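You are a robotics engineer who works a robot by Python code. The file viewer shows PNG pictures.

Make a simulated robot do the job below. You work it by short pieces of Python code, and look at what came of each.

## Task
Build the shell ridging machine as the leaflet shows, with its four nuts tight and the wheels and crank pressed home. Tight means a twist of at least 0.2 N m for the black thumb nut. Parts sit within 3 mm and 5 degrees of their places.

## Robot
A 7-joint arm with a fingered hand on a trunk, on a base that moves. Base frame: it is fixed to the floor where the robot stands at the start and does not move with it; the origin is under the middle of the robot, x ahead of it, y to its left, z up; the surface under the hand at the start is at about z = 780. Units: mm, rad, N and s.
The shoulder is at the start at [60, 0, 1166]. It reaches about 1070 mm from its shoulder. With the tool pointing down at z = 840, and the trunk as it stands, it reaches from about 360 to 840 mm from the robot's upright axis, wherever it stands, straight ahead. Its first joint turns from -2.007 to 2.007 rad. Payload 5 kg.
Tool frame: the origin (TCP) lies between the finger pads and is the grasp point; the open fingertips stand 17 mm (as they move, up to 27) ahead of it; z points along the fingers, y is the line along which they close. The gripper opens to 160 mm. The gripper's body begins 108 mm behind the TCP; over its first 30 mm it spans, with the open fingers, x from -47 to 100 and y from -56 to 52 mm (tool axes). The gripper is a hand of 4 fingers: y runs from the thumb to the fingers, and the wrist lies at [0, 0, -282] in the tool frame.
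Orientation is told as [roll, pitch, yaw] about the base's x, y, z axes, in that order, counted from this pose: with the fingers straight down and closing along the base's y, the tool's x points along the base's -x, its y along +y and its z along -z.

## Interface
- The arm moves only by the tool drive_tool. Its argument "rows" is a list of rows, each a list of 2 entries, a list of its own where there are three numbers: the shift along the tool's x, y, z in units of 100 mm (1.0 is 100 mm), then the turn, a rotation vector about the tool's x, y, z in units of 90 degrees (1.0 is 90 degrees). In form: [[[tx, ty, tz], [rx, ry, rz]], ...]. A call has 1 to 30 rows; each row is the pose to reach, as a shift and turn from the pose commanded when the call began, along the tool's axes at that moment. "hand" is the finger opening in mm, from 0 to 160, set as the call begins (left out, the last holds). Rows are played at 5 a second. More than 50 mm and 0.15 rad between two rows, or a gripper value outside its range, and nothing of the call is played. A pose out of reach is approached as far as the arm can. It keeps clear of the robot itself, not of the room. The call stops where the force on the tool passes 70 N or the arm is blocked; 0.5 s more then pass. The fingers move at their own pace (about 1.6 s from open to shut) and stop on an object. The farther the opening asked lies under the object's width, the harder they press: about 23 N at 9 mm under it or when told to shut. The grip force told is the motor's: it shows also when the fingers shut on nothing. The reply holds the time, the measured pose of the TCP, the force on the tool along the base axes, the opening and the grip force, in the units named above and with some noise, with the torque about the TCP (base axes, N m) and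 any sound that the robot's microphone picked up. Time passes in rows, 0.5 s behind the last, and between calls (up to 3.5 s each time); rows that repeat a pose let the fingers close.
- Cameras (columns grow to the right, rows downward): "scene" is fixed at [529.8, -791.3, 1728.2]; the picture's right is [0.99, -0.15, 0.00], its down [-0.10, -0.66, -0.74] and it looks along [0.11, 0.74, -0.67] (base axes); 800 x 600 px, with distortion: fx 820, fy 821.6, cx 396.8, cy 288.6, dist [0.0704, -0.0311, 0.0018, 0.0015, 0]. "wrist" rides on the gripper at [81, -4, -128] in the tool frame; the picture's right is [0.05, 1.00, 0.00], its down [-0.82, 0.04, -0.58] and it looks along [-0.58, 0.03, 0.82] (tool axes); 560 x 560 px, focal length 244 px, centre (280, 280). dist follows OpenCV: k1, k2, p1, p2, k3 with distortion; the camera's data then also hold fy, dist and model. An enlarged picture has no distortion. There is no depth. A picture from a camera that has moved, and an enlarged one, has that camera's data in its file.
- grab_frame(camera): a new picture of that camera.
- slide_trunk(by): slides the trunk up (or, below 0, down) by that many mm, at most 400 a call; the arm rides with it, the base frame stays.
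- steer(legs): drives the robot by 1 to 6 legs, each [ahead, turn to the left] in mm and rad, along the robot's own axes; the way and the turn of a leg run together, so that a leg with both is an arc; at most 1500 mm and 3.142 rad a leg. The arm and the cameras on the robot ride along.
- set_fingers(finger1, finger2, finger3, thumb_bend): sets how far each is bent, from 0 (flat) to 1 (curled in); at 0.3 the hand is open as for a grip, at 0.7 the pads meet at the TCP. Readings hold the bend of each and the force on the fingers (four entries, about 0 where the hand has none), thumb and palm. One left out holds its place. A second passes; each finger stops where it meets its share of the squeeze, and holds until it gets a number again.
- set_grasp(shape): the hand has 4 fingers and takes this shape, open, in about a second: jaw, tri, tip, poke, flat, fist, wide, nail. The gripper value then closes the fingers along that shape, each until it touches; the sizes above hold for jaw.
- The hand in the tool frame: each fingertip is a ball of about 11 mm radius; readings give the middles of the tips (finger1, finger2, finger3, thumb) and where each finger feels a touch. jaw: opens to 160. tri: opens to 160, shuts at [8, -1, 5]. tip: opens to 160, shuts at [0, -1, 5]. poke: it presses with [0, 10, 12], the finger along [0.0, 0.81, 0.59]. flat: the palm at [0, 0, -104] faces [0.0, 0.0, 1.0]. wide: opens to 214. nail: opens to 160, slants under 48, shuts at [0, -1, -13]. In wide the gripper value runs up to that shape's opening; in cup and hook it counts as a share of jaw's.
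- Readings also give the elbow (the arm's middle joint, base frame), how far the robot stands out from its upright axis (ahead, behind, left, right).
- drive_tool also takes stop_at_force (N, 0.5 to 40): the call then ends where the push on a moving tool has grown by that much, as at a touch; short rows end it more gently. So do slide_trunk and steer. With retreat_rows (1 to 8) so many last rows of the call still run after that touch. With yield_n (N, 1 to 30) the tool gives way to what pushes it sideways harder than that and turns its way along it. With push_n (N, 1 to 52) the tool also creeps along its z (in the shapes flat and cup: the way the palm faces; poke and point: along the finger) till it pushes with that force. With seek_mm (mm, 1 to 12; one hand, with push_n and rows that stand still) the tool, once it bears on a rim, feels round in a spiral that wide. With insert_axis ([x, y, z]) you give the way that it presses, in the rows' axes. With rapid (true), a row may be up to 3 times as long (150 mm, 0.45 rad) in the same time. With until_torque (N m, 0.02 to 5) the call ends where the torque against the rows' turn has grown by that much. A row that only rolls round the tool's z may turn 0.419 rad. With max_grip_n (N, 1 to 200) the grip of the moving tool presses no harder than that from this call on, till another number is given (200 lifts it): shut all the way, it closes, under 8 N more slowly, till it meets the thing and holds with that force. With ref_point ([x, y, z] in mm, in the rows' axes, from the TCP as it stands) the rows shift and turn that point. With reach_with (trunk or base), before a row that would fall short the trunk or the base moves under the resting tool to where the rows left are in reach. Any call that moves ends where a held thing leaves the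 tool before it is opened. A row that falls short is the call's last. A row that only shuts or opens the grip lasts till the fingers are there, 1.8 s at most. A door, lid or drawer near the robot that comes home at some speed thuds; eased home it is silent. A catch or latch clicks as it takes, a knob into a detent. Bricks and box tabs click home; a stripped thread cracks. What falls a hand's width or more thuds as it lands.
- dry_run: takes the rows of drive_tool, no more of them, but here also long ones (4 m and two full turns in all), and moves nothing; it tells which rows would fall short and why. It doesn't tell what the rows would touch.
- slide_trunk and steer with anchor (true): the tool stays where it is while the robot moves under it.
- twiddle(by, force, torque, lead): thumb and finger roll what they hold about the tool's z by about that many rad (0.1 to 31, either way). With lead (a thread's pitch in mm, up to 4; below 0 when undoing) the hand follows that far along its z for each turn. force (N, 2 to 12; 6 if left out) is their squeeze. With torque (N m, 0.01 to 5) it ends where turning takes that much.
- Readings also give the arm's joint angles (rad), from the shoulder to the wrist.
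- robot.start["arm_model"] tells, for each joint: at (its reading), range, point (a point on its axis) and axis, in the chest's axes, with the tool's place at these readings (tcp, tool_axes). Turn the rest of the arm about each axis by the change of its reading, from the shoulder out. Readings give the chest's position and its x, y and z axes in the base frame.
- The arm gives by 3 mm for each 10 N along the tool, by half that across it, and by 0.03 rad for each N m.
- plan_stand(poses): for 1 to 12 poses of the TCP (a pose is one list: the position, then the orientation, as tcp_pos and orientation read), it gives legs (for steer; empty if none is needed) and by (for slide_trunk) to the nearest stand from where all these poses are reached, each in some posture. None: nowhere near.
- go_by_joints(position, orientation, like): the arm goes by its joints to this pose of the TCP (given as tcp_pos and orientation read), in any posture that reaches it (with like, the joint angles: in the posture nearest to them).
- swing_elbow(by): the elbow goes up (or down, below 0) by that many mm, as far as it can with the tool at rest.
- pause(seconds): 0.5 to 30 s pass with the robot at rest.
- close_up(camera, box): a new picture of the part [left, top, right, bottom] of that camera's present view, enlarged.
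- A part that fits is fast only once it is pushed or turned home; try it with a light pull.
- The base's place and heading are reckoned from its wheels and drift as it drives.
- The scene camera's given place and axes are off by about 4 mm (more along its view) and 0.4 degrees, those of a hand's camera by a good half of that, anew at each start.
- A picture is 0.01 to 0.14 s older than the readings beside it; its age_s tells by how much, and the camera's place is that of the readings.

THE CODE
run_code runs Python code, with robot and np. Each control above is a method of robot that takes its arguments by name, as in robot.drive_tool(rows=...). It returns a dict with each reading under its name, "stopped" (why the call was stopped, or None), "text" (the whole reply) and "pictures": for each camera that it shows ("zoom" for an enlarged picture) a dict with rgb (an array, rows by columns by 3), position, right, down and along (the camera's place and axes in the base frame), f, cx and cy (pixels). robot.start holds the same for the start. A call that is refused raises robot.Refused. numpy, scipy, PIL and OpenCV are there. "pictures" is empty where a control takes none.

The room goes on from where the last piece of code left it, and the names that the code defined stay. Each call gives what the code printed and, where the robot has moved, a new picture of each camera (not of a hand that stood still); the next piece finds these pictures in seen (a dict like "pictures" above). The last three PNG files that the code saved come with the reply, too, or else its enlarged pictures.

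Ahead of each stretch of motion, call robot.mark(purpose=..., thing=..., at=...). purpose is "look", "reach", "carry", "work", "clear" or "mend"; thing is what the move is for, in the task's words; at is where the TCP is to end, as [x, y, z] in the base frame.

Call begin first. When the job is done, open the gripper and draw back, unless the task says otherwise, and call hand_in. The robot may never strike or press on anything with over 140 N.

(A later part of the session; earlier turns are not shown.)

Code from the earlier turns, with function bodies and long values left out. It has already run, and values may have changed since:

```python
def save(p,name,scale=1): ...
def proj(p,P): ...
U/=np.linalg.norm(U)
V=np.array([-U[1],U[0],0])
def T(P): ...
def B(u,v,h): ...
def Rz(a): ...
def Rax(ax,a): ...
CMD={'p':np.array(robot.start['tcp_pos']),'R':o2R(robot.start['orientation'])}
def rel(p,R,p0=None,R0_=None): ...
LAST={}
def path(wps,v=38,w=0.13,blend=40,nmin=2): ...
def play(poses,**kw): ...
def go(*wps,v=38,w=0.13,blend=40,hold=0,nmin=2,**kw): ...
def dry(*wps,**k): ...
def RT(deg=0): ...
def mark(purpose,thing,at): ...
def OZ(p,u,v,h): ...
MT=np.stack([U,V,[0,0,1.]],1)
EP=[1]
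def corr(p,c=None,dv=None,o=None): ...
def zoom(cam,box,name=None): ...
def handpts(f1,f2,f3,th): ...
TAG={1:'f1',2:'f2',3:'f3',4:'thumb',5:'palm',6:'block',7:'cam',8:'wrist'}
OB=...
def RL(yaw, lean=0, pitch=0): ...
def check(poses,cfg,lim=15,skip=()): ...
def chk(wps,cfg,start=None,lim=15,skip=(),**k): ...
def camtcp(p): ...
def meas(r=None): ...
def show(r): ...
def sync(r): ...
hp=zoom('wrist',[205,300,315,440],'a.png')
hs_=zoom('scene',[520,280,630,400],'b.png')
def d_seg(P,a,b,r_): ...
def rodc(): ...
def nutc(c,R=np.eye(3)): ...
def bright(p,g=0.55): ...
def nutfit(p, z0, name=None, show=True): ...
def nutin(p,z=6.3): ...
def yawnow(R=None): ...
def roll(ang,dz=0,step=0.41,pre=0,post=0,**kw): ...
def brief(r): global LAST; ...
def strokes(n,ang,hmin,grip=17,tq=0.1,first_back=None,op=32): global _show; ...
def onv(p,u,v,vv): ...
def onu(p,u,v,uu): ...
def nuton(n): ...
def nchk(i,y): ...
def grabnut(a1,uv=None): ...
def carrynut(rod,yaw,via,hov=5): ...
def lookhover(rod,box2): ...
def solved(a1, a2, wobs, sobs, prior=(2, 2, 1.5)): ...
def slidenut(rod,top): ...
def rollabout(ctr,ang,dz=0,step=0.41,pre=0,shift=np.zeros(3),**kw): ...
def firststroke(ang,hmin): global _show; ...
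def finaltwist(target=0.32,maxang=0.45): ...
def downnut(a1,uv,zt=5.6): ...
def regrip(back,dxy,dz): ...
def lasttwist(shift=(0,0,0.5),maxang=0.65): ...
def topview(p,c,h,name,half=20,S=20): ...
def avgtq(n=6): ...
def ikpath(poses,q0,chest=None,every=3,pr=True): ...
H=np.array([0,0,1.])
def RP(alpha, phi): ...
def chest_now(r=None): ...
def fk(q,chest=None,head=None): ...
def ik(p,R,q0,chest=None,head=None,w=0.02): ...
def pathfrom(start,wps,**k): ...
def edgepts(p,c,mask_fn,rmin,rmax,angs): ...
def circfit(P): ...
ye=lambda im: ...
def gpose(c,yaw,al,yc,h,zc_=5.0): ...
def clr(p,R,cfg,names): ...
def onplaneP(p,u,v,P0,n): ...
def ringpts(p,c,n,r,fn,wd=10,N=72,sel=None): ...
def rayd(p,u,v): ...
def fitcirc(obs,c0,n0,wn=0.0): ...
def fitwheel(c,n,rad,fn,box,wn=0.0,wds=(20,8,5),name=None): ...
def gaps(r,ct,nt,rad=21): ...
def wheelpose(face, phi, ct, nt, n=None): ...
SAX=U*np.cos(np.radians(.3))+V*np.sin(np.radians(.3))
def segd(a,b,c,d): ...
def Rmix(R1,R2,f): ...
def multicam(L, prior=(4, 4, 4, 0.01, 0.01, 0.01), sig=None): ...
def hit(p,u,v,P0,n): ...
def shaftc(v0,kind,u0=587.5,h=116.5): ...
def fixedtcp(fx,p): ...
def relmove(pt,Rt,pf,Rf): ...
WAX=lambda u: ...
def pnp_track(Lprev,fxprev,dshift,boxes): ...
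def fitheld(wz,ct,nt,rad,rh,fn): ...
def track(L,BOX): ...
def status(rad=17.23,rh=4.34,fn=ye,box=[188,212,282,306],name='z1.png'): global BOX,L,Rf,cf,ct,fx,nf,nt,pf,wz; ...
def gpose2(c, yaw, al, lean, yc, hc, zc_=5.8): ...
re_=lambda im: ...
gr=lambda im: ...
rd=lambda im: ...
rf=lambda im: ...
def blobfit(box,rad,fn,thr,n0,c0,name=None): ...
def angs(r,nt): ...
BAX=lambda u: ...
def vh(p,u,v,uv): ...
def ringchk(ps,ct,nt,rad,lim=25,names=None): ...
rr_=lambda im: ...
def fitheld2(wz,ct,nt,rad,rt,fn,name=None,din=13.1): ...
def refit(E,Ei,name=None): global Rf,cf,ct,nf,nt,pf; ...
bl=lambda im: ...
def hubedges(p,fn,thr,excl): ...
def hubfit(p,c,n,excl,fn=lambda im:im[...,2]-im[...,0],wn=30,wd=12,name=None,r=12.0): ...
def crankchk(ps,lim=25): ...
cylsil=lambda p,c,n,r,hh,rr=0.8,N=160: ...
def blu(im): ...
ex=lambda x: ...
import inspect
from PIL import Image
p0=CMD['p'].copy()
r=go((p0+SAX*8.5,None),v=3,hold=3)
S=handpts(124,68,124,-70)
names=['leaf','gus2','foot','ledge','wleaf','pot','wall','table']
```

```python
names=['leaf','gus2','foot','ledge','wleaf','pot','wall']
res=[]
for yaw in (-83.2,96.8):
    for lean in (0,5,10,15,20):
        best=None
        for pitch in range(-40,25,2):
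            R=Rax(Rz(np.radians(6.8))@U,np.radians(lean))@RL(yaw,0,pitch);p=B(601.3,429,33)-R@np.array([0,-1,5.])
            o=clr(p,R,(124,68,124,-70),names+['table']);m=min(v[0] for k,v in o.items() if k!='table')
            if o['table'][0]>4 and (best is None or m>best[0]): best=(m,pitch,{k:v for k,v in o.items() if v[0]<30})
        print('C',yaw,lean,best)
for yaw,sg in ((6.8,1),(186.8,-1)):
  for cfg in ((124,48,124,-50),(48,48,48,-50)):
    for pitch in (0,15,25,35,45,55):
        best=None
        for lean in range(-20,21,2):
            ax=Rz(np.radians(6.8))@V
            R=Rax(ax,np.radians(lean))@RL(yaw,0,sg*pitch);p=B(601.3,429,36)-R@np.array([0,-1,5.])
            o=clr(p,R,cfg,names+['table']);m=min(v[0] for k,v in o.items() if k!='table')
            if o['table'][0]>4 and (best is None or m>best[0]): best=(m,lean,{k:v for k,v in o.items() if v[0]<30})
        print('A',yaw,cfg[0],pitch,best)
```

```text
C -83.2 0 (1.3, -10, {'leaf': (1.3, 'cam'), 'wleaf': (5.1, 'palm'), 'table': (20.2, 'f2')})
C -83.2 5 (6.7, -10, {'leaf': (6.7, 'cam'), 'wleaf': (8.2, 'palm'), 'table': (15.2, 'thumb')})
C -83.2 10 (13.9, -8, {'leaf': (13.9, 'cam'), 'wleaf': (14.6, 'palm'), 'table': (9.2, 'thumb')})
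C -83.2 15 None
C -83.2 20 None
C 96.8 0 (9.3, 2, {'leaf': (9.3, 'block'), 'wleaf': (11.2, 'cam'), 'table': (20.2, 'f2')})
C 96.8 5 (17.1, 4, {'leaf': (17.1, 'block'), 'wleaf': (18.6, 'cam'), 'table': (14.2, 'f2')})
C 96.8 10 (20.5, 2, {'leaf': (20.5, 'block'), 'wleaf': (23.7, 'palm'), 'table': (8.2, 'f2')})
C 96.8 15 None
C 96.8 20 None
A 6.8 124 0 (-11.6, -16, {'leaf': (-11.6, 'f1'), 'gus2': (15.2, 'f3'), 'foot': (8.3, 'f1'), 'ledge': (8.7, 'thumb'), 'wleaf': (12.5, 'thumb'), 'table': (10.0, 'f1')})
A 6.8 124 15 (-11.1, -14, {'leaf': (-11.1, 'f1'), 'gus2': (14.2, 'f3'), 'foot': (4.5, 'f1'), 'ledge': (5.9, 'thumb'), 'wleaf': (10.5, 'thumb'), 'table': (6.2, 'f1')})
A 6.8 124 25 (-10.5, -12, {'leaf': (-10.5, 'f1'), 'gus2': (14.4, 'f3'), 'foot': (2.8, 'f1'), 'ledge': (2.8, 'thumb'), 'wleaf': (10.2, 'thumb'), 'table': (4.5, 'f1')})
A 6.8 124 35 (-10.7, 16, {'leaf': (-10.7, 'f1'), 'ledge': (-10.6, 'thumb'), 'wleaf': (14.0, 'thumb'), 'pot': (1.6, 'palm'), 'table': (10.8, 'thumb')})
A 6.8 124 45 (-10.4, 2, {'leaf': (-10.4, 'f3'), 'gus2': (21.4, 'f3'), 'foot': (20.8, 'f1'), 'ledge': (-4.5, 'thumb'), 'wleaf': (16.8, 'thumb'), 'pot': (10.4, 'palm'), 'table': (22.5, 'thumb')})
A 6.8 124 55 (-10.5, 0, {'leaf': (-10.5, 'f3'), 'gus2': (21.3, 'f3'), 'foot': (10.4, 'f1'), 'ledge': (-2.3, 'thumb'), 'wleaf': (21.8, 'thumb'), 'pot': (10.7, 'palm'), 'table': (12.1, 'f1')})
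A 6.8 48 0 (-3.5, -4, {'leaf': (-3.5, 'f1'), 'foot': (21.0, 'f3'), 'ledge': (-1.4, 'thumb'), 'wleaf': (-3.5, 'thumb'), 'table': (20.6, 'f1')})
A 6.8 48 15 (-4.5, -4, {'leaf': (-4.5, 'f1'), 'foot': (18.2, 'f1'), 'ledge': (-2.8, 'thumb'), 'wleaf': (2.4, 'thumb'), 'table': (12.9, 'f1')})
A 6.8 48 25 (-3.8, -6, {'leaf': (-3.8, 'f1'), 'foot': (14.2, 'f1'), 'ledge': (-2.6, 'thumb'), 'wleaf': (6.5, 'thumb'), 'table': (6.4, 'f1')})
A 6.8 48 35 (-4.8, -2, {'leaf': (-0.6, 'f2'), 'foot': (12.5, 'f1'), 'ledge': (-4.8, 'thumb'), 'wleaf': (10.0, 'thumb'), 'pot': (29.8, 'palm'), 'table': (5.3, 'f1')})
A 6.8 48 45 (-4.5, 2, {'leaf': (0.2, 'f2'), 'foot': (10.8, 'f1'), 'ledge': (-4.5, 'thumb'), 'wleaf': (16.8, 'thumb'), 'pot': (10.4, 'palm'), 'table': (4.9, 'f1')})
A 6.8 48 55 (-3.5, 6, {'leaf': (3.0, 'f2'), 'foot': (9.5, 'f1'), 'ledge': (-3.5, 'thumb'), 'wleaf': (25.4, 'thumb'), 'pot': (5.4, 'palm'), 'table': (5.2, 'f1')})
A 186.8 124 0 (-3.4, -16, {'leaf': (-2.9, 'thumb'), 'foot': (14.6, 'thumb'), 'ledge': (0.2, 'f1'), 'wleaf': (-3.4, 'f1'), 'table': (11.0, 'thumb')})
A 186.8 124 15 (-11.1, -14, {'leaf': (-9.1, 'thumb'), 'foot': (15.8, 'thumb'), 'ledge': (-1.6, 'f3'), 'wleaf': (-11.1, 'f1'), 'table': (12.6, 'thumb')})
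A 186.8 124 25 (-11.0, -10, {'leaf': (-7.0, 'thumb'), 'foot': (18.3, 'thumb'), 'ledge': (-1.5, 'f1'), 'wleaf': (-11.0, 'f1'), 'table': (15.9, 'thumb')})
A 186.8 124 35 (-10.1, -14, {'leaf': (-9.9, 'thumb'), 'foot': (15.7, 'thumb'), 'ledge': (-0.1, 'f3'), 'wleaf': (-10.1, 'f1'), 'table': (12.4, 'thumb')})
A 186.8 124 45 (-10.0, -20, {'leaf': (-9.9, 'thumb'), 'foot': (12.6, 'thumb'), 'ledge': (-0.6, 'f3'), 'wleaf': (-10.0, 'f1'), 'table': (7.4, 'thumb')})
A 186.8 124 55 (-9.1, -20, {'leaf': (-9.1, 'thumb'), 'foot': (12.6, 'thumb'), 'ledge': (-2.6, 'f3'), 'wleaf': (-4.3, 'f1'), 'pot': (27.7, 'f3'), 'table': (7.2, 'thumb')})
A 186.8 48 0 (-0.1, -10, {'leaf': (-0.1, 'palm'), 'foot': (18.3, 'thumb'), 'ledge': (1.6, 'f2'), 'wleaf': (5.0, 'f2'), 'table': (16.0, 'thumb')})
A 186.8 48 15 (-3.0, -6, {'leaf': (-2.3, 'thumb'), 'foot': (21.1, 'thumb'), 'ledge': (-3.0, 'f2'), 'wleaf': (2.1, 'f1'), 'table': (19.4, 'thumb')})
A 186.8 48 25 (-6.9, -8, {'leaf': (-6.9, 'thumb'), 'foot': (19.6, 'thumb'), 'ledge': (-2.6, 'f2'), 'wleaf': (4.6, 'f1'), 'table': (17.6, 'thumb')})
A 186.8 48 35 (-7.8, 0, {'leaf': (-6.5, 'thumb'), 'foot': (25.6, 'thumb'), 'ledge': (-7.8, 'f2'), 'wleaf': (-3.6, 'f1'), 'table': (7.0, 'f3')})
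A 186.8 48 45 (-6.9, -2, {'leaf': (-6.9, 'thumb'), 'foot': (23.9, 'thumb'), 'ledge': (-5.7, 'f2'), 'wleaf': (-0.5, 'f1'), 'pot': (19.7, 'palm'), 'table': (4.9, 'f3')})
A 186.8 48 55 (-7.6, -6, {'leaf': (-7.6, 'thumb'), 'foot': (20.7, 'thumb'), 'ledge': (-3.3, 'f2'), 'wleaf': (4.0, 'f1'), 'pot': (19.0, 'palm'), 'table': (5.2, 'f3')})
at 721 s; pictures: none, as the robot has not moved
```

```python
hubc=np.array([612.,141.2,116.9])
def crank_ob(ang):
    a=np.radians(ang);e=hubc+67.5*np.array([0,-np.cos(a),-np.sin(a)])
    return lambda P:np.minimum(np.minimum(d_seg(P,hubc+[-4,0,0],hubc+[-2,0,0],14),d_seg(P,hubc+[-2,0,0],e+[-2,0,0],7)),d_seg(P,e+[10,0,0],e+[42,0,0],10.5))
OB['crank']=crank_ob(26)
p0=CMD['p'].copy();Rc=CMD['R'].copy()
f=np.radians(26);dd=H*np.cos(f)-V*np.sin(f)
print(clr(p0,Rc,(95,36,95,-38),['crank','redw','yellow','wick','srod','pot','onFR']))
Rup=Rmix(Rc,RT(-90),0.25)
wps=[(p0+dd*35+U*8,Rc),(p0+dd*60+H*25+U*12,Rup)]
print(chk(wps,(95,36,95,-38),lim=25))
print(chk(wps,(124,36,124,-38),lim=25))
dry(*wps)
Rg=Rax(Rz(np.radians(6.8))@U,np.radians(3))@RL(96.8,0,3);pg=B(601.3,429,37.5)-Rg@np.array([0,-1,5.])
print(clr(pg,Rg,(124,68,124,-70),names+['table']))
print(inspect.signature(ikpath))
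```

```text
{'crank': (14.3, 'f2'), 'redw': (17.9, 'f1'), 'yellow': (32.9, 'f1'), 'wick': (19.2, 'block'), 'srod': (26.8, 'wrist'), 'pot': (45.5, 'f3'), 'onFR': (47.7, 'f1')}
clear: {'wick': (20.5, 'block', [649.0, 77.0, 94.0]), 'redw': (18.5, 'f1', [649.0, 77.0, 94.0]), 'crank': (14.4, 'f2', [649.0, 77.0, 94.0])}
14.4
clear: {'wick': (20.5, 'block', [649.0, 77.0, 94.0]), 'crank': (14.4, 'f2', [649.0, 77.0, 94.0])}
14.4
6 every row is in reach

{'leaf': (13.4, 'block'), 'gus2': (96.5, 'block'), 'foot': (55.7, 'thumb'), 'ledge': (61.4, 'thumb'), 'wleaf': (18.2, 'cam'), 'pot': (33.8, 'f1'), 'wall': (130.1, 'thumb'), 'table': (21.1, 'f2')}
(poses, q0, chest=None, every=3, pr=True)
at 721 s; pictures: scene, wrist
```

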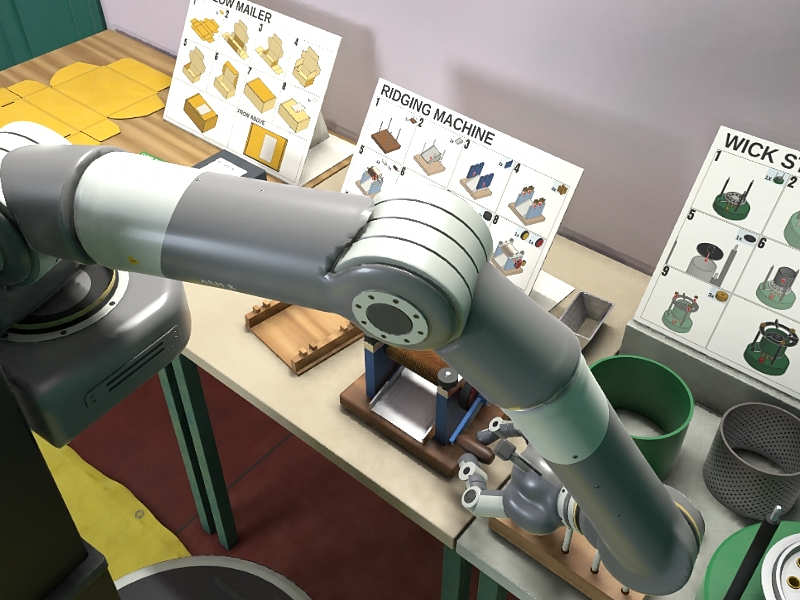

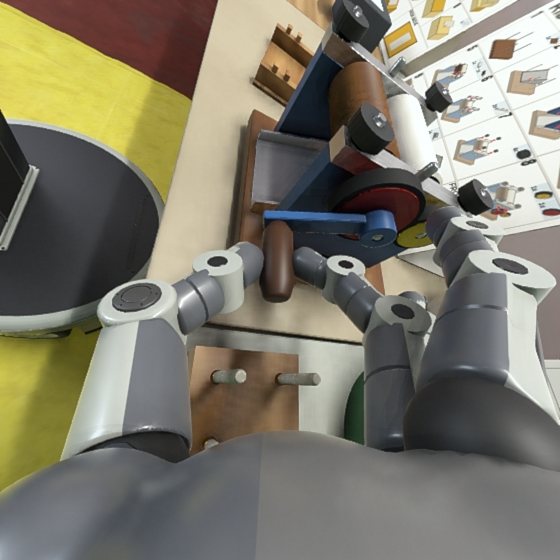

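```python
mark('clear','crank',wps[-1][0])
r=play([(p0-SAX*3.5,Rc)]*2)
ps=[(CMD['p'].copy(),Rc)]*3+path(wps,v=30)
r=play(ps,hand=52)
print(r.get('heard'))
zz=zoom('scene',[420,370,540,490],'zc.png')
```

```text
t 721.6 stop: None | T [646.2  76.8  90.8] meas-cmd [ 1.1 -0.5 -1.4] [-0.09, -0.27, 0.11] | F(uvz) [0.3 0.7 0.2] [0.01, -0.01, -0.02] | w 19.1 22.1 [0.1, 20.3, 0.0, 0.0, 20.1, 0.0]
   q [1.344, 1.354, 0.169, 1.283, -0.108, 1.737, -2.211] elbow [ 697.3 -110.9  543.7] chest [ 335.3 -288.9  500.6]
   > touch: [-, [0.2, 9.4, 4.7], -, [-1.2, -11.1, 4.8]]
   > joints allow a turn about the tool's z of: [6.283, -1.222]
t 724.9 stop: None | T [658.8  52.7 170.6] meas-cmd [-1.8  1.7 -0.6] [-0.18, 0.03, -0.41] | F(uvz) [-0.4  0.2 -0.3] [0.01, -0.01, -0.01] | w 52.7 0.0 [0.0, 0.1, 0.1, 0.0, 0.0, 0.0]
   q [1.306, 0.976, 0.079, 1.634, 0.031, 1.461, -2.068] elbow [ 657.9 -113.8  681.7] chest [ 335.1 -288.6  500.1]
   > joints allow a turn about the tool's z of: [6.283, -1.571]
None
at 725 s; pictures: scene, wrist, zc.png
```

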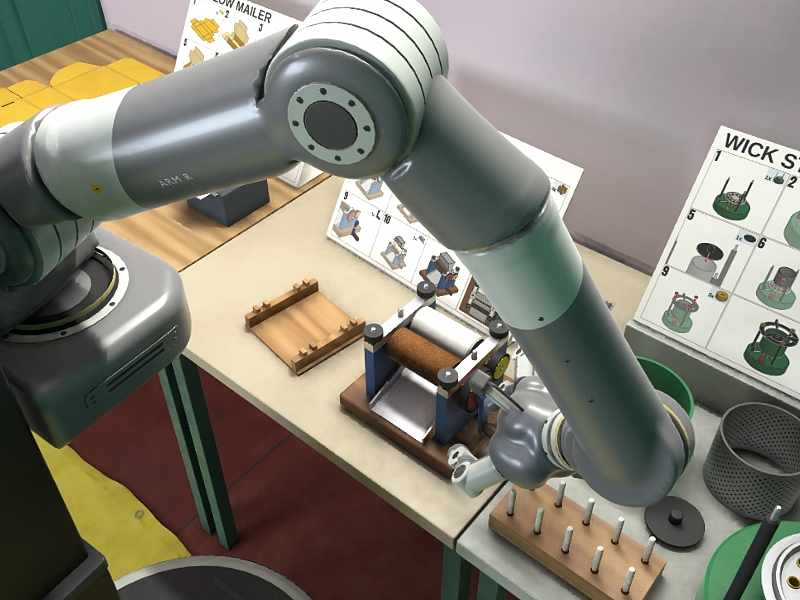

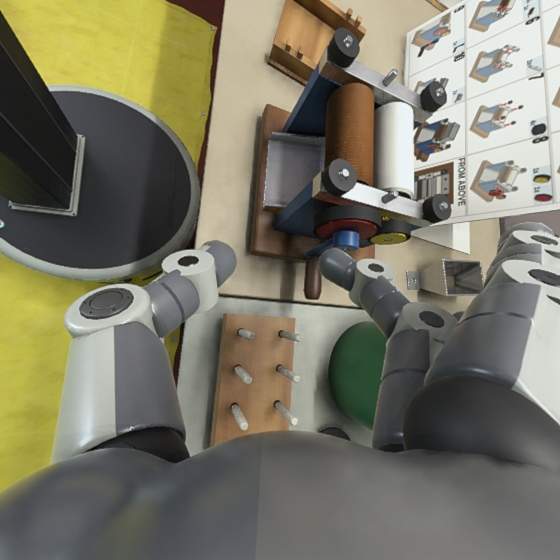

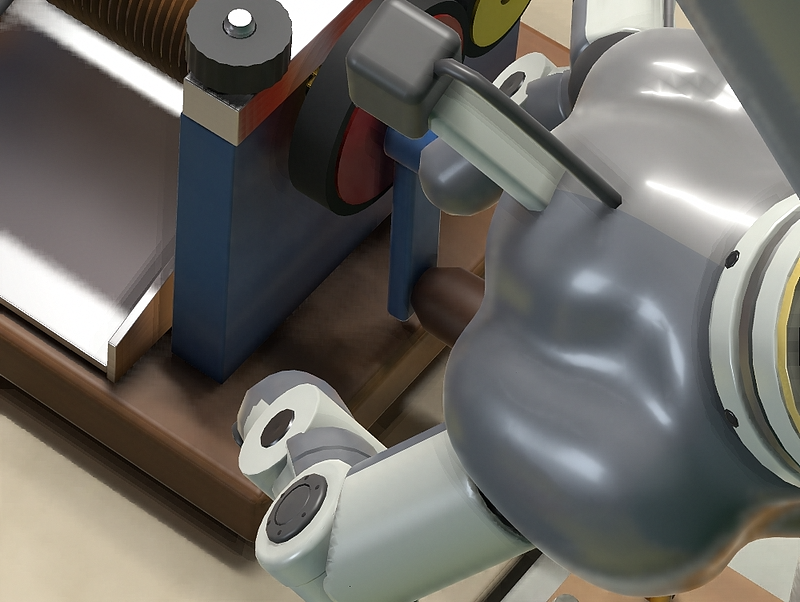

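```python
zw=zoom('wrist',[290,200,400,310],'zw.png')
zh=zoom('wrist',[395,230,495,330],'zh.png')
# leaflet's final pictures
zl=zoom('wrist',[405,110,505,210],'zl.png')
```

```text
at 725 s; pictures: zw.png, zh.png, zl.png
```

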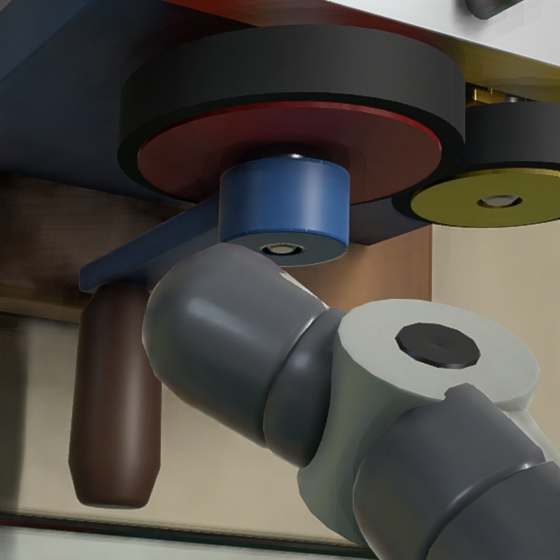

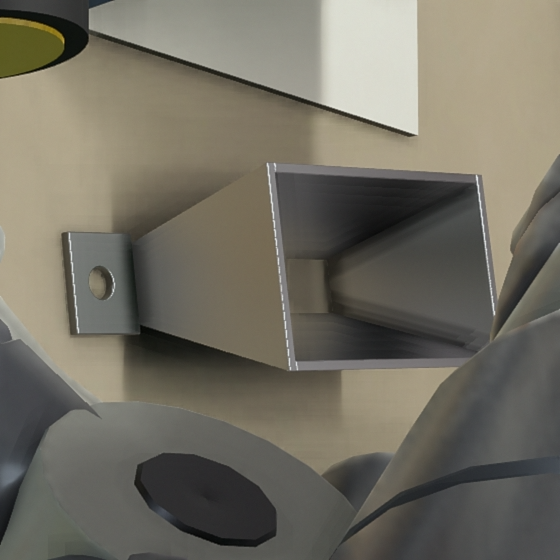

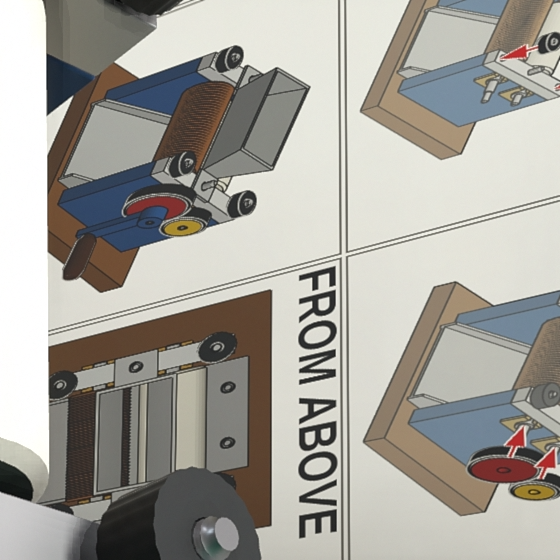

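```python
P0=B(616,0,0)
a=hit(zw,284,249,B(617,141,0),SAX);print('hub',a, T(a) if a[2]>500 else '')
b=hit(zw,111,497,B(663,141,0),SAX);print('handle end',b, T(b) if b[2]>500 else '')
b2=hit(zw,122,295,B(617,141,0),SAX);print('handle root',b2, T(b2) if b2[2]>500 else '')
for nm,(x,y) in dict(FL=(268,163),BL=(482,175),FR=(290,370)).items(): print(nm,OZ(zh,x,y,47.5))
print('hole',OZ(zh,101,283,3))
print('pinR',OZ(zw,480,0,138.5))
```

```text
hub [617.  144.8 111.2] 
handle end [663.  143.9  48.5] 
handle root [617.  137.6  59.7] 
FL [577.6 376.3  47.5]
BL [565.9 472.8  47.5]
FR [636.2 383.2  47.5]
hole [608.9 363.9   3. ]
pinR [571.3 166.8 138.5]
at 725 s; pictures: none, as the robot has not moved
```

```python
OB['crank']=crank_ob(90)
Rcur=CMD['R'].copy();pc=CMD['p'].copy()
Rg=Rax(Rz(np.radians(6.8))@U,np.radians(3))@RL(96.8,0,3);pg=B(601.2,428.5,37.5)-Rg@np.array([0,-1,5.])
Rg_untw=Rg@Rax([0,0,1],-np.radians(173.2))
def Rs(f,g): return Rmix(Rcur,Rg_untw,f)@Rax([0,0,1],np.radians(173.2*g))
ph=pg+H*68
wps=[(B(652,110,205),Rs(0.45,0.22)),(B(635,210,215),Rs(0.8,0.55)),(B(612,330,195),Rs(1,0.9)),(pg+H*115-V*25,Rg),(ph,Rg)]
for cfg in ((124,70,124,-72),(105,70,105,-72)):
    print(chk(wps,cfg,lim=35,blend=60))
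ps=path(wps,v=42,w=0.135,blend=60);print(len(ps))
ikpath(ps,np.array(LAST['joint angles']),chest_now())
dry(*wps,v=42,w=0.135,blend=60)
```

```text
clear: {'onBR': (24.7, 'f3', [604.0, 389.0, 162.0]), 'rodBR': (31.7, 'f3', [604.0, 385.0, 165.0]), 'barR': (32.5, 'f3', [603.0, 393.0, 159.0]), 'leaf': (22.3, 'palm', [602.0, 420.0, 124.0]), 'pot': (33.9, 'f1', [602.0, 427.0, 112.0]), 'wleaf': (31.6, 'palm', [602.0, 427.0, 110.0])}
22.3
clear: {'onBR': (28.2, 'f3', [606.0, 368.0, 175.0]), 'leaf': (22.3, 'palm', [602.0, 420.0, 124.0]), 'wleaf': (31.6, 'palm', [602.0, 427.0, 110.0])}
22.3
28
[660.  54. 173.] [ 1.3  1.   0.1  1.6  0.1  1.4 -2. ] e0.0 elb [ 642. -112.  688.] wr [852.  -6. 370.]
[656.  80. 188.] [ 1.1  0.8 -0.   1.8  0.2  1.3 -1.7] e0.0 elb [600. -83. 728.] wr [815.  19. 412.]
[651. 115. 202.] [ 0.9  0.8 -0.2  1.8  0.3  1.2 -1.2] e0.0 elb [547. -44. 755.] wr [773.  69. 452.]
[646. 147. 208.] [ 0.8  0.7 -0.3  1.8  0.4  1.1 -0.8] e0.0 elb [509. -19. 765.] wr [742. 100. 469.]
[639. 184. 212.] [ 0.6  0.7 -0.4  1.8  0.5  1.  -0.3] e0.0 elb [467.  13. 763.] wr [710. 145. 481.]
[632. 224. 211.] [ 0.4  0.8 -0.6  1.8  0.5  1.1  0.2] e0.0 elb [426.  48. 747.] wr [683. 197. 486.]
[624. 266. 206.] [ 0.2  0.9 -0.7  1.7  0.6  1.1  0.6] e0.0 elb [392.  77. 724.] wr [660. 240. 484.]
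[617. 307. 197.] [ 0.1  1.  -0.8  1.6  0.6  1.1  1.1] e0.0 elb [359. 105. 688.] wr [638. 289. 478.]
[605. 380. 168.] [ 0.1  1.2 -0.9  1.3  0.7  1.3  1.6] e0.0 elb [348. 136. 617.] wr [621. 367. 449.]
[602. 427. 110.] [ 0.1  1.4 -0.8  1.   0.7  1.3  1.8] e0.0 elb [370. 150. 548.] wr [618. 414. 391.]
28 would fall short: row 26, 27, 28 (row 26: the arm is stretched; short by 15.0 mm and 2.688 rad; another posture of the arm reaches the last pose; with reach_with the robot looks for a place from which the rows are in reach)
at 725 s; pictures: scene, wrist
```

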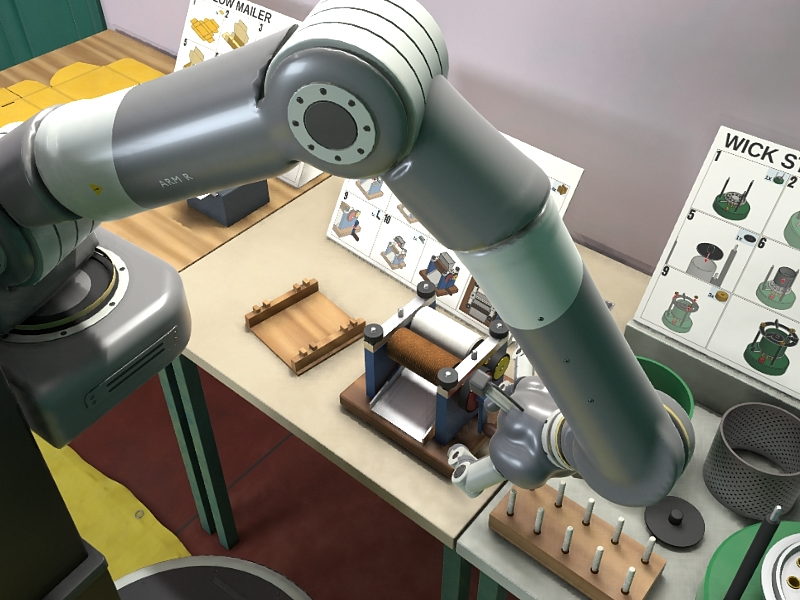

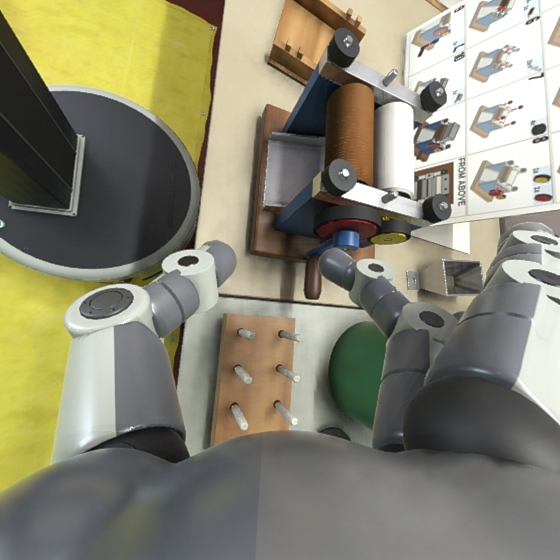

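```python
def rowsu(ps):
    out=[];prev=np.zeros(3)
    for p,R in ps:
        t,w=rel(p,R);w=np.array(w,float);n=np.linalg.norm(w)
        if n>1e-6:
            alt=w/n*(n-4.0)
            if np.linalg.norm(alt-prev)<np.linalg.norm(w-prev): w=alt
        prev=w;out.append([list(map(float,t)),list(map(float,w))])
    return out
rw=rowsu(ps)
print(np.round([np.linalg.norm(a[1]) for a in rw],2))
print(robot.dry_run(rows=rw)['text'].split('fingertips')[0])
print(robot.dry_run(rows=rowsu(ps+[(pg+H*30,Rg),(pg,Rg)]))['text'].split('fingertips')[0])
```

```text
[0.  0.1 0.2 0.3 0.3 0.4 0.5 0.6 0.7 0.8 0.8 0.9 1.  1.1 1.2 1.3 1.3 1.4 1.5 1.6 1.7 1.7 1.8 1.9 2.  2.  2.  2. ]
every row is in reach

every row is in reach
at 725 s; pictures: scene, wrist
```

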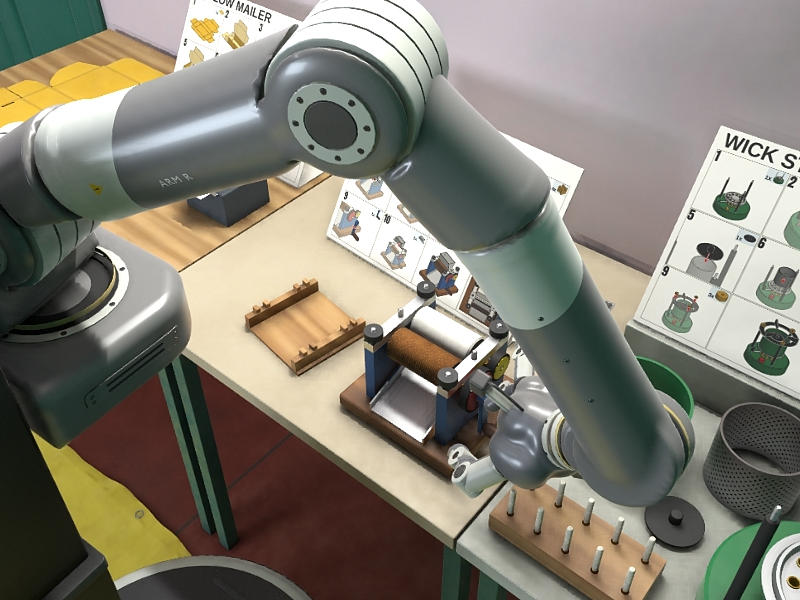

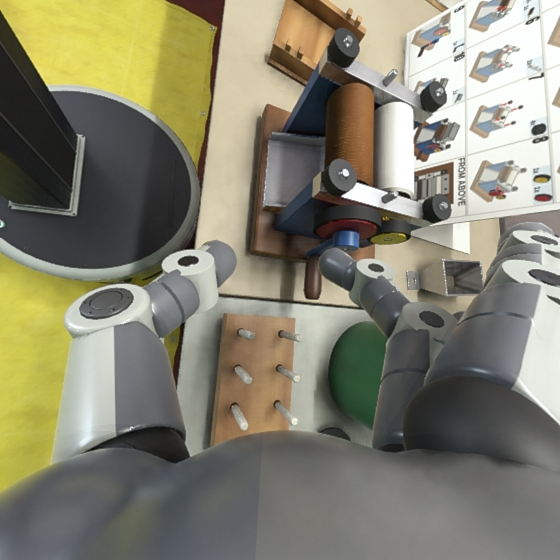

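```python
def playu(ps,**kw):
    r=robot.drive_tool(rows=rowsu(ps),**kw)
    if r['stopped']: sync(r)
    else: CMD['p'],CMD['R']=np.array(ps[-1][0]),ps[-1][1]
    show(r);return r
mark('reach','hopper',pg)
r=playu(ps+[ps[-1]],hand=120)
print(r['fingertips'])
hw1=robot.grab_frame(camera='wrist')['pictures']['wrist'];hw1['ep']=EP[0]
Image.fromarray(hw1['rgb']).resize((1120,1120),Image.BICUBIC).save('hw1.png')
zz=zoom('scene',[430,350,550,470],'zc.png')
```

```text
t 731.5 stop: None | T [604.1 430.8 110.6] meas-cmd [2.4 3.5 0.2] [0.09, 0.17, 0.2] | F(uvz) [-0.3 -0.4  0.5] [0.0, -0.01, -0.03] | w 118.7 0.0 [0.1, 0.0, 0.0, 0.1, 0.0, 0.0]
   q [0.131, 1.386, -0.85, 0.995, 0.677, 1.326, 1.778] elbow [383.7 156.4 541.8] chest [ 334.5 -288.8  499.6]
   > joints allow a turn about the tool's z of: [1.396, -5.411]
[[29.2, 125.3, -14.4], [-0.1, 71.6, 6.4], [-30.2, 124.9, -15.1], [0.2, -72.8, 4.7]]
at 732 s; pictures: scene, wrist, hw1.png, zc.png
```

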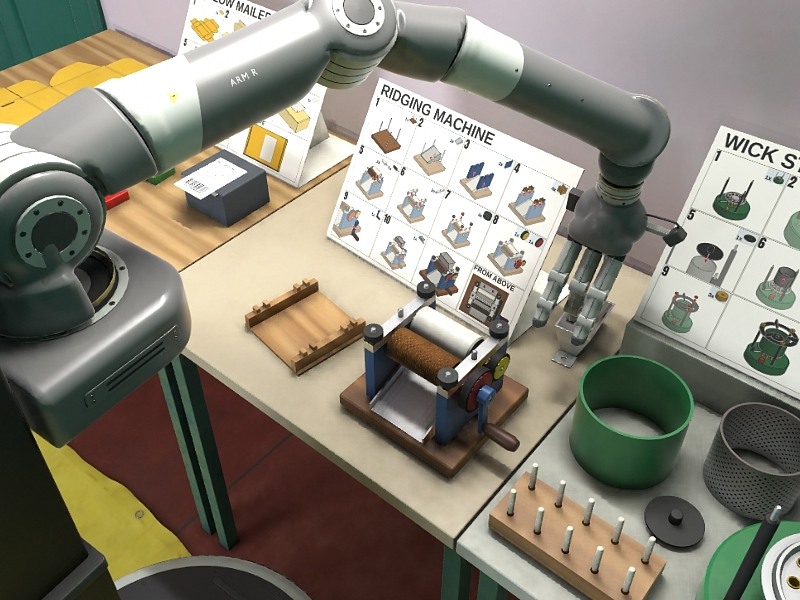

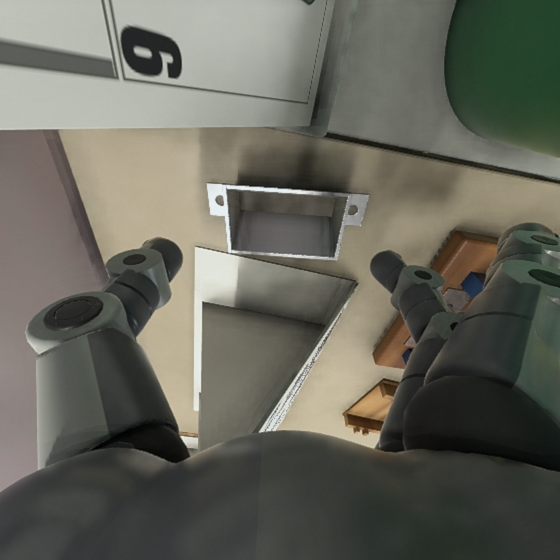

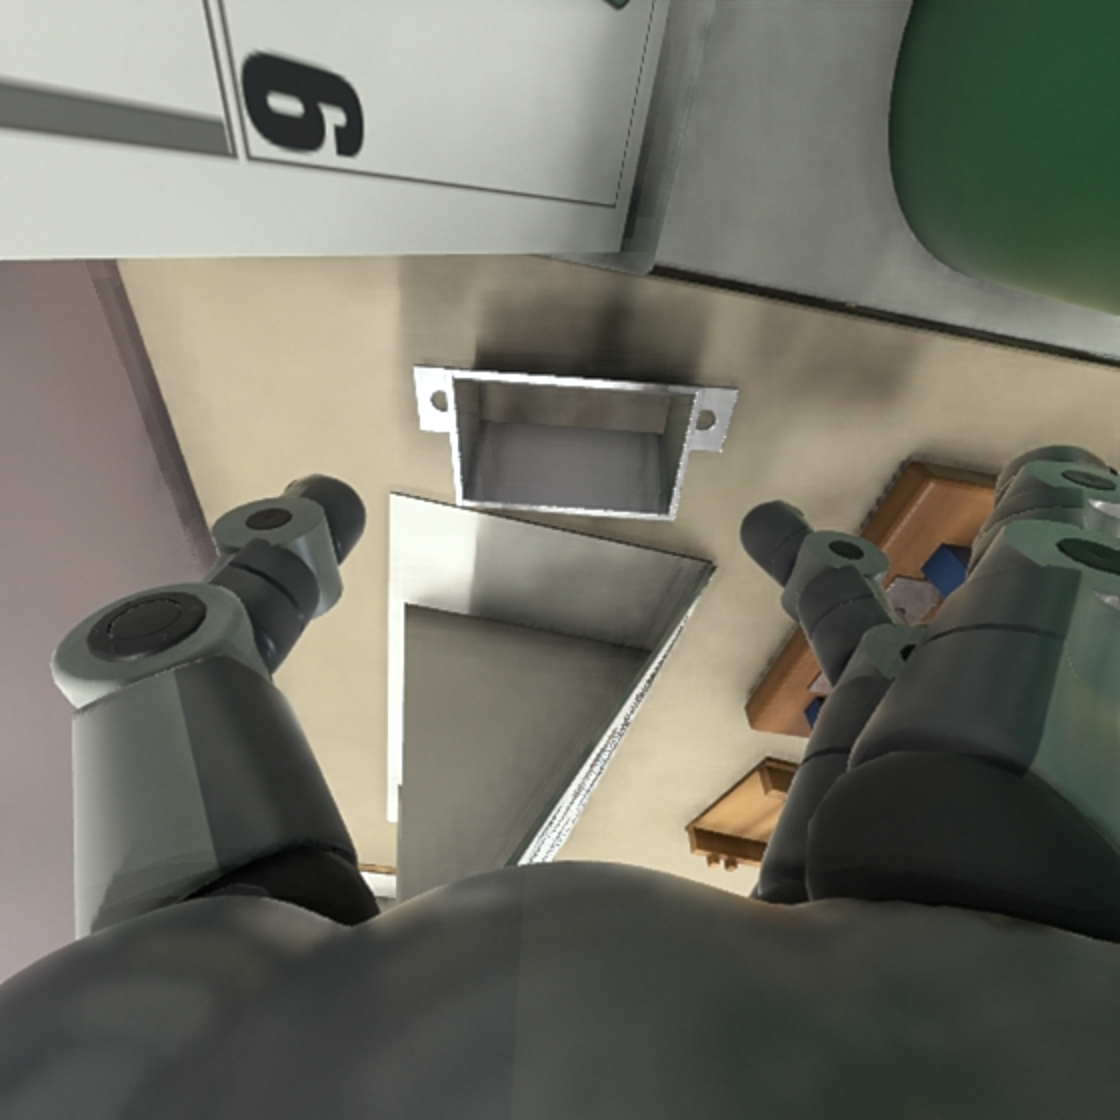

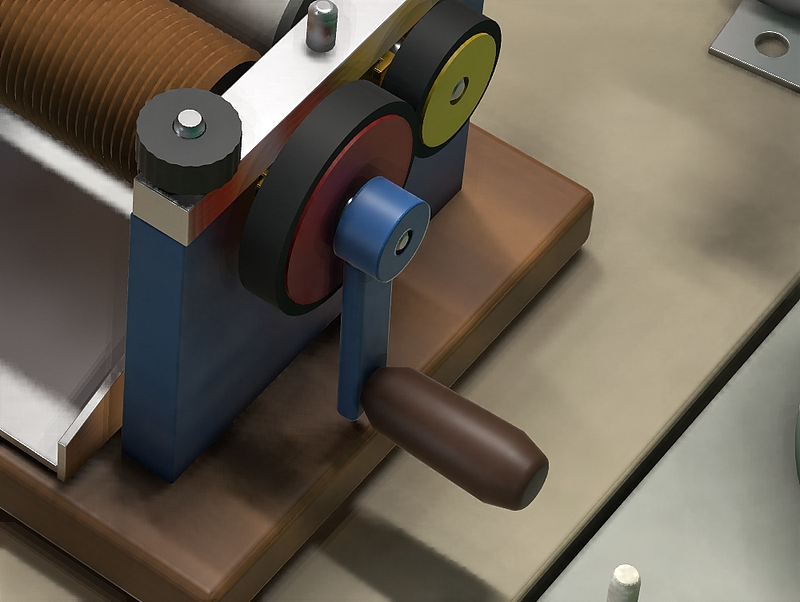

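```python
hA=zoom('wrist',[200,172,290,262],'hA.png')
hB=zoom('wrist',[285,178,375,268],'hB.png')
hS=zoom('scene',[535,290,625,380],'hS.png')
```

```text
at 732 s; pictures: hA.png, hB.png, hS.png
```

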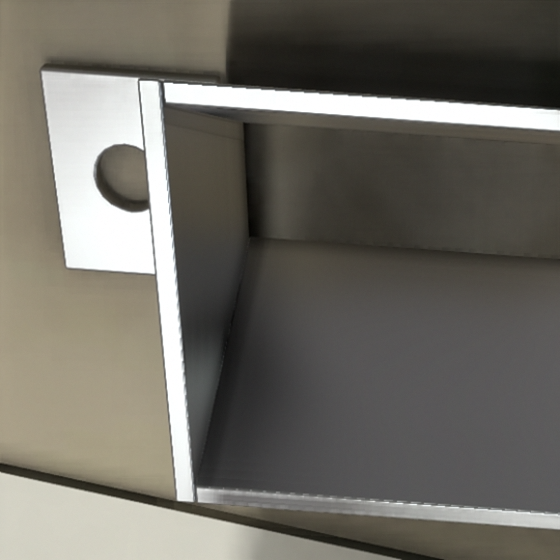

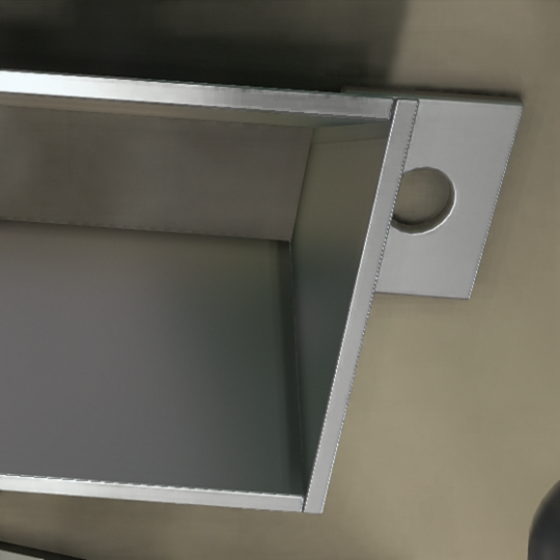

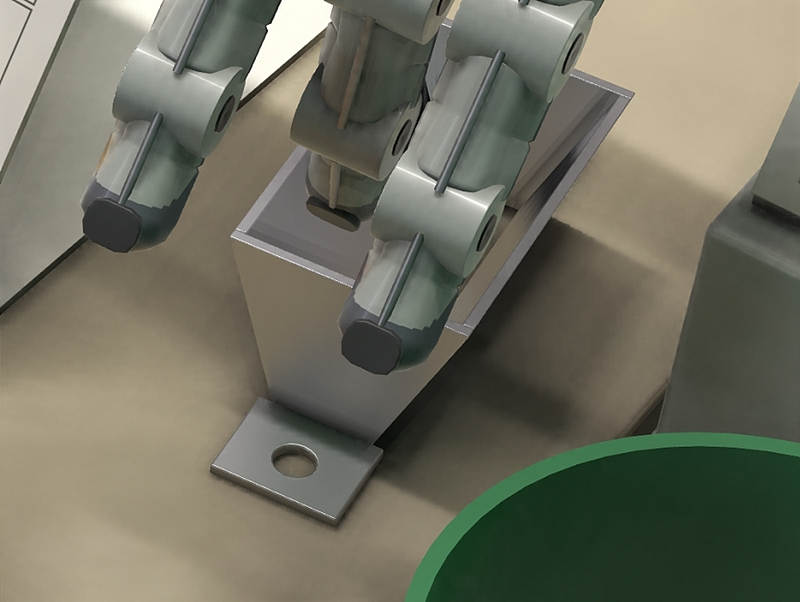

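```python
from scipy.optimize import least_squares
from scipy.spatial.transform import Rotation as Rot
pts=[(hA,'fl',1,1,41,69),(hA,'fl',-1,1,65,267),(hA,'ho',0,1,128,177.5),(hA,'ri',1,1,139,80),(hA,'ri',-1,1,175,501),
(hB,'fl',1,-1,522,105),(hB,'fl',-1,-1,470,298),(hB,'ho',0,-1,420.5,200.5),(hB,'ri',1,-1,419,100),(hB,'ri',-1,-1,324,513),
(hS,'ri',-1,-1,231,236),(hS,'ri',1,-1,470,336),(hS,'ri',1,1,635,94),(hS,'ho',0,-1,295,460),(hS,'fl',-1,-1,210,467),(hS,'fl',1,-1,336,520)]
for p,k,sx,sy,x,y in pts: print(k,sx,sy,OZ(p,x,y,47.5 if k=='ri' else 2.5))
```

```text
fl 1 1 [607.5 505.6   2.5]
fl -1 1 [576.3 502.1   2.5]
ho 0 1 [593.3 492.2   2.5]
ri 1 1 [624.6 480.6  47.5]
ri -1 1 [565.3 473.7  47.5]
fl 1 -1 [625.9 355.3   2.5]
fl -1 -1 [594.9 351.2   2.5]
ho 0 -1 [608.9 364.7   2.5]
ri 1 -1 [636.7 383.6  47.5]
ri -1 -1 [577.6 375.9  47.5]
ri -1 -1 [578.  376.7  47.5]
ri 1 -1 [637.2 383.9  47.5]
ri 1 1 [625.6 480.1  47.5]
ho 0 -1 [609.2 365.2   2.5]
fl -1 -1 [595.2 350.5   2.5]
fl 1 -1 [626.6 355.    2.5]
at 732 s; pictures: none, as the robot has not moved
```

```python
HC=np.array([601.1,428.45]);HY=6.97
Rg=Rax(Rz(np.radians(HY))@U,np.radians(3))@RL(90+HY,0,3);pg=B(HC[0],HC[1],37.5)-Rg@np.array([0,0.3,5.5])
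pm,Rm=meas()
off=CMD['p']-pm
tgt=pg+0.6*off
print(chk([(pg,Rg)],(125,72,125,-73),lim=25))
r=go((tgt,Rg),v=22,hold=1,stop_at_force=5)
pm,Rm=meas();print('err',(pm-pg)@MT, np.degrees(Rot.from_matrix(Rm@Rg.T).as_rotvec())@MT)
hA2=zoom('wrist',[160,175,420,435],'hA2.png')
```

```text
clear: {'leaf': (13.0, 'block', [601.0, 428.0, 43.0]), 'hopper': (10.5, 'thumb', [601.0, 428.0, 48.0]), 'wleaf': (17.5, 'cam', [601.0, 428.0, 43.0]), 'table': (21.5, 'f2', [601.0, 428.0, 43.0])}
10.5
t 734.6 stop: None | T [601.3 429.1  44.2] meas-cmd [1.4 2.7 1.3] [0.1, 0.02, -0.04] | F(uvz) [ 0.  -0.3  0.2] [0.01, -0.01, -0.03] | w 118.7 0.1 [0.1, 0.1, 0.0, 0.1, 0.0, 0.0]
   q [0.162, 1.496, -0.813, 0.922, 0.731, 1.246, 1.817] elbow [394.5 153.2 499.6] chest [ 334.4 -288.8  499.6]
   > joints allow a turn about the tool's z of: [1.222, -5.411]
err [-0.   0.6  1.2] [ 0.1  0.  -0. ]
at 735 s; pictures: scene, wrist, hA2.png
```

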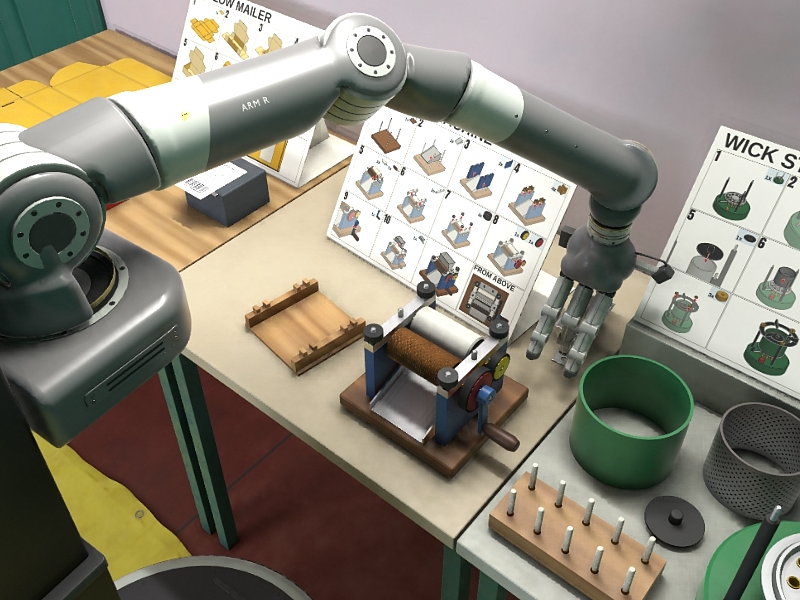

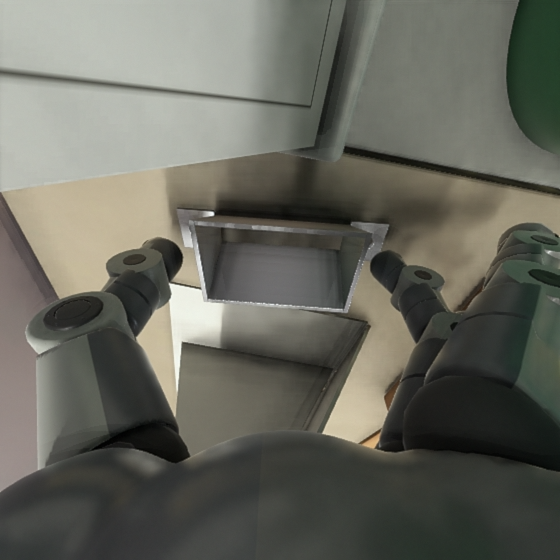

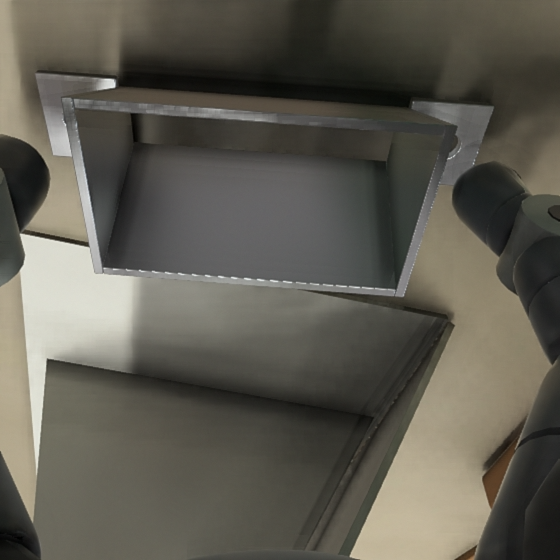

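```python
def HP(k,sx,sy):
    # hopper frame: x across, y along, z up from flange underside
    return np.array({'ri':[29.8*sx,49.05*sy,47.5],'fl':[15.7*sx,75.8*sy,2.5],'ho':[0,64.25*sy,2.5]}[k])
def hopfit(L,Rh0,ph0):
    # L: (pic,key,sx,sy,x,y); returns hopper pose in the tool frame
    def f(x):
        Rh=Rot.from_rotvec(x[3:]).as_matrix()@Rh0;o=[]
        for p,k,sx,sy,a,b in L:
            pm,Rm=camtcp(p);q=corr(p);P=pm+Rm@(ph0+x[:3]+Rh@HP(k,sx,sy));D=(P-q['position'])@q['along']
            o+=list((np.ravel(proj(q,P))-[a,b])*D/q['f'])
        return np.array(o)
    s=least_squares(f,np.zeros(6),x_scale=[1,1,1,.01,.01,.01])
    print('res mm',np.linalg.norm(f(s.x).reshape(-1,2),axis=1).round(2),'shift',s.x[:3].round(2),np.degrees(s.x[3:]).round(2))
    return ph0+s.x[:3],Rot.from_rotvec(s.x[3:]).as_matrix()@Rh0
RhW=Rz(np.radians(HY))@MT; phW=B(HC[0],HC[1],0)
pm,Rm=camtcp(hA2)
Rh0=Rm.T@RhW;ph0=Rm.T@(phW-pm);print(ph0)
L=[(hA2,'ri',1,1,62,98),(hA2,'ri',1,-1,457,126),(hA2,'ri',-1,-1,404,296),(hA2,'ri',-1,1,95,273),(hA2,'fl',1,1,36,72),(hA2,'fl',1,-1,493,106),(hA2,'fl',-1,1,55,155)]
ph1,Rh1=hopfit(L,Rh0,ph0)
for tip in ([0,59.6,6.4],[0,-61.6,4.7]): print(Rh1.T@(np.array(tip)-ph1))
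```

```text
[ 2.  3. 44.]
res mm [0.2 0.2 0.2 0.3 0.4 0.2 0.3] shift [-1.  -0.4  0.2] [ 0.   0.3 -0. ]
[  1.1 -59.   34.7]
[ 1.4 62.  42.9]
at 735 s; pictures: none, as the robot has not moved
```

```python
pt=CMD['p']-H*2.3-(RhW@[0.8,0,0])
r=play([(pt,Rg)]*6,hand=89)
print(r['fingertips'])
hA3=zoom('wrist',[160,175,420,435],'hA3.png')
```

```text
t 736.3 stop: None | T [599.2 430.5  41.6] meas-cmd [0.1 4.2 1. ] [-0.03, 0.11, -0.07] | F(uvz) [ 0.2  0.1 -0.4] [-0.06, -0.02, -0.01] | w 90.9 5.7 [0.0, 7.5, 0.0, 0.0, 7.8, 0.1]
   q [0.161, 1.499, -0.813, 0.918, 0.73, 1.246, 1.82] elbow [397.7 157.9 498.4] chest [ 334.4 -288.7  499.6]
   > mean force: [0.23, -0.11, 0.12]
   > touch: [-, [-0.3, 45.6, 7.8], -, [-0.8, -52.0, 1.8]]
   > joints allow a turn about the tool's z of: [1.222, -5.411]
[[30.2, 103.9, -0.9], [0.4, 54.3, 6.4], [-29.9, 104.0, 1.2], [-0.3, -62.0, 4.0]]
at 736 s; pictures: scene, wrist, hA3.png
```

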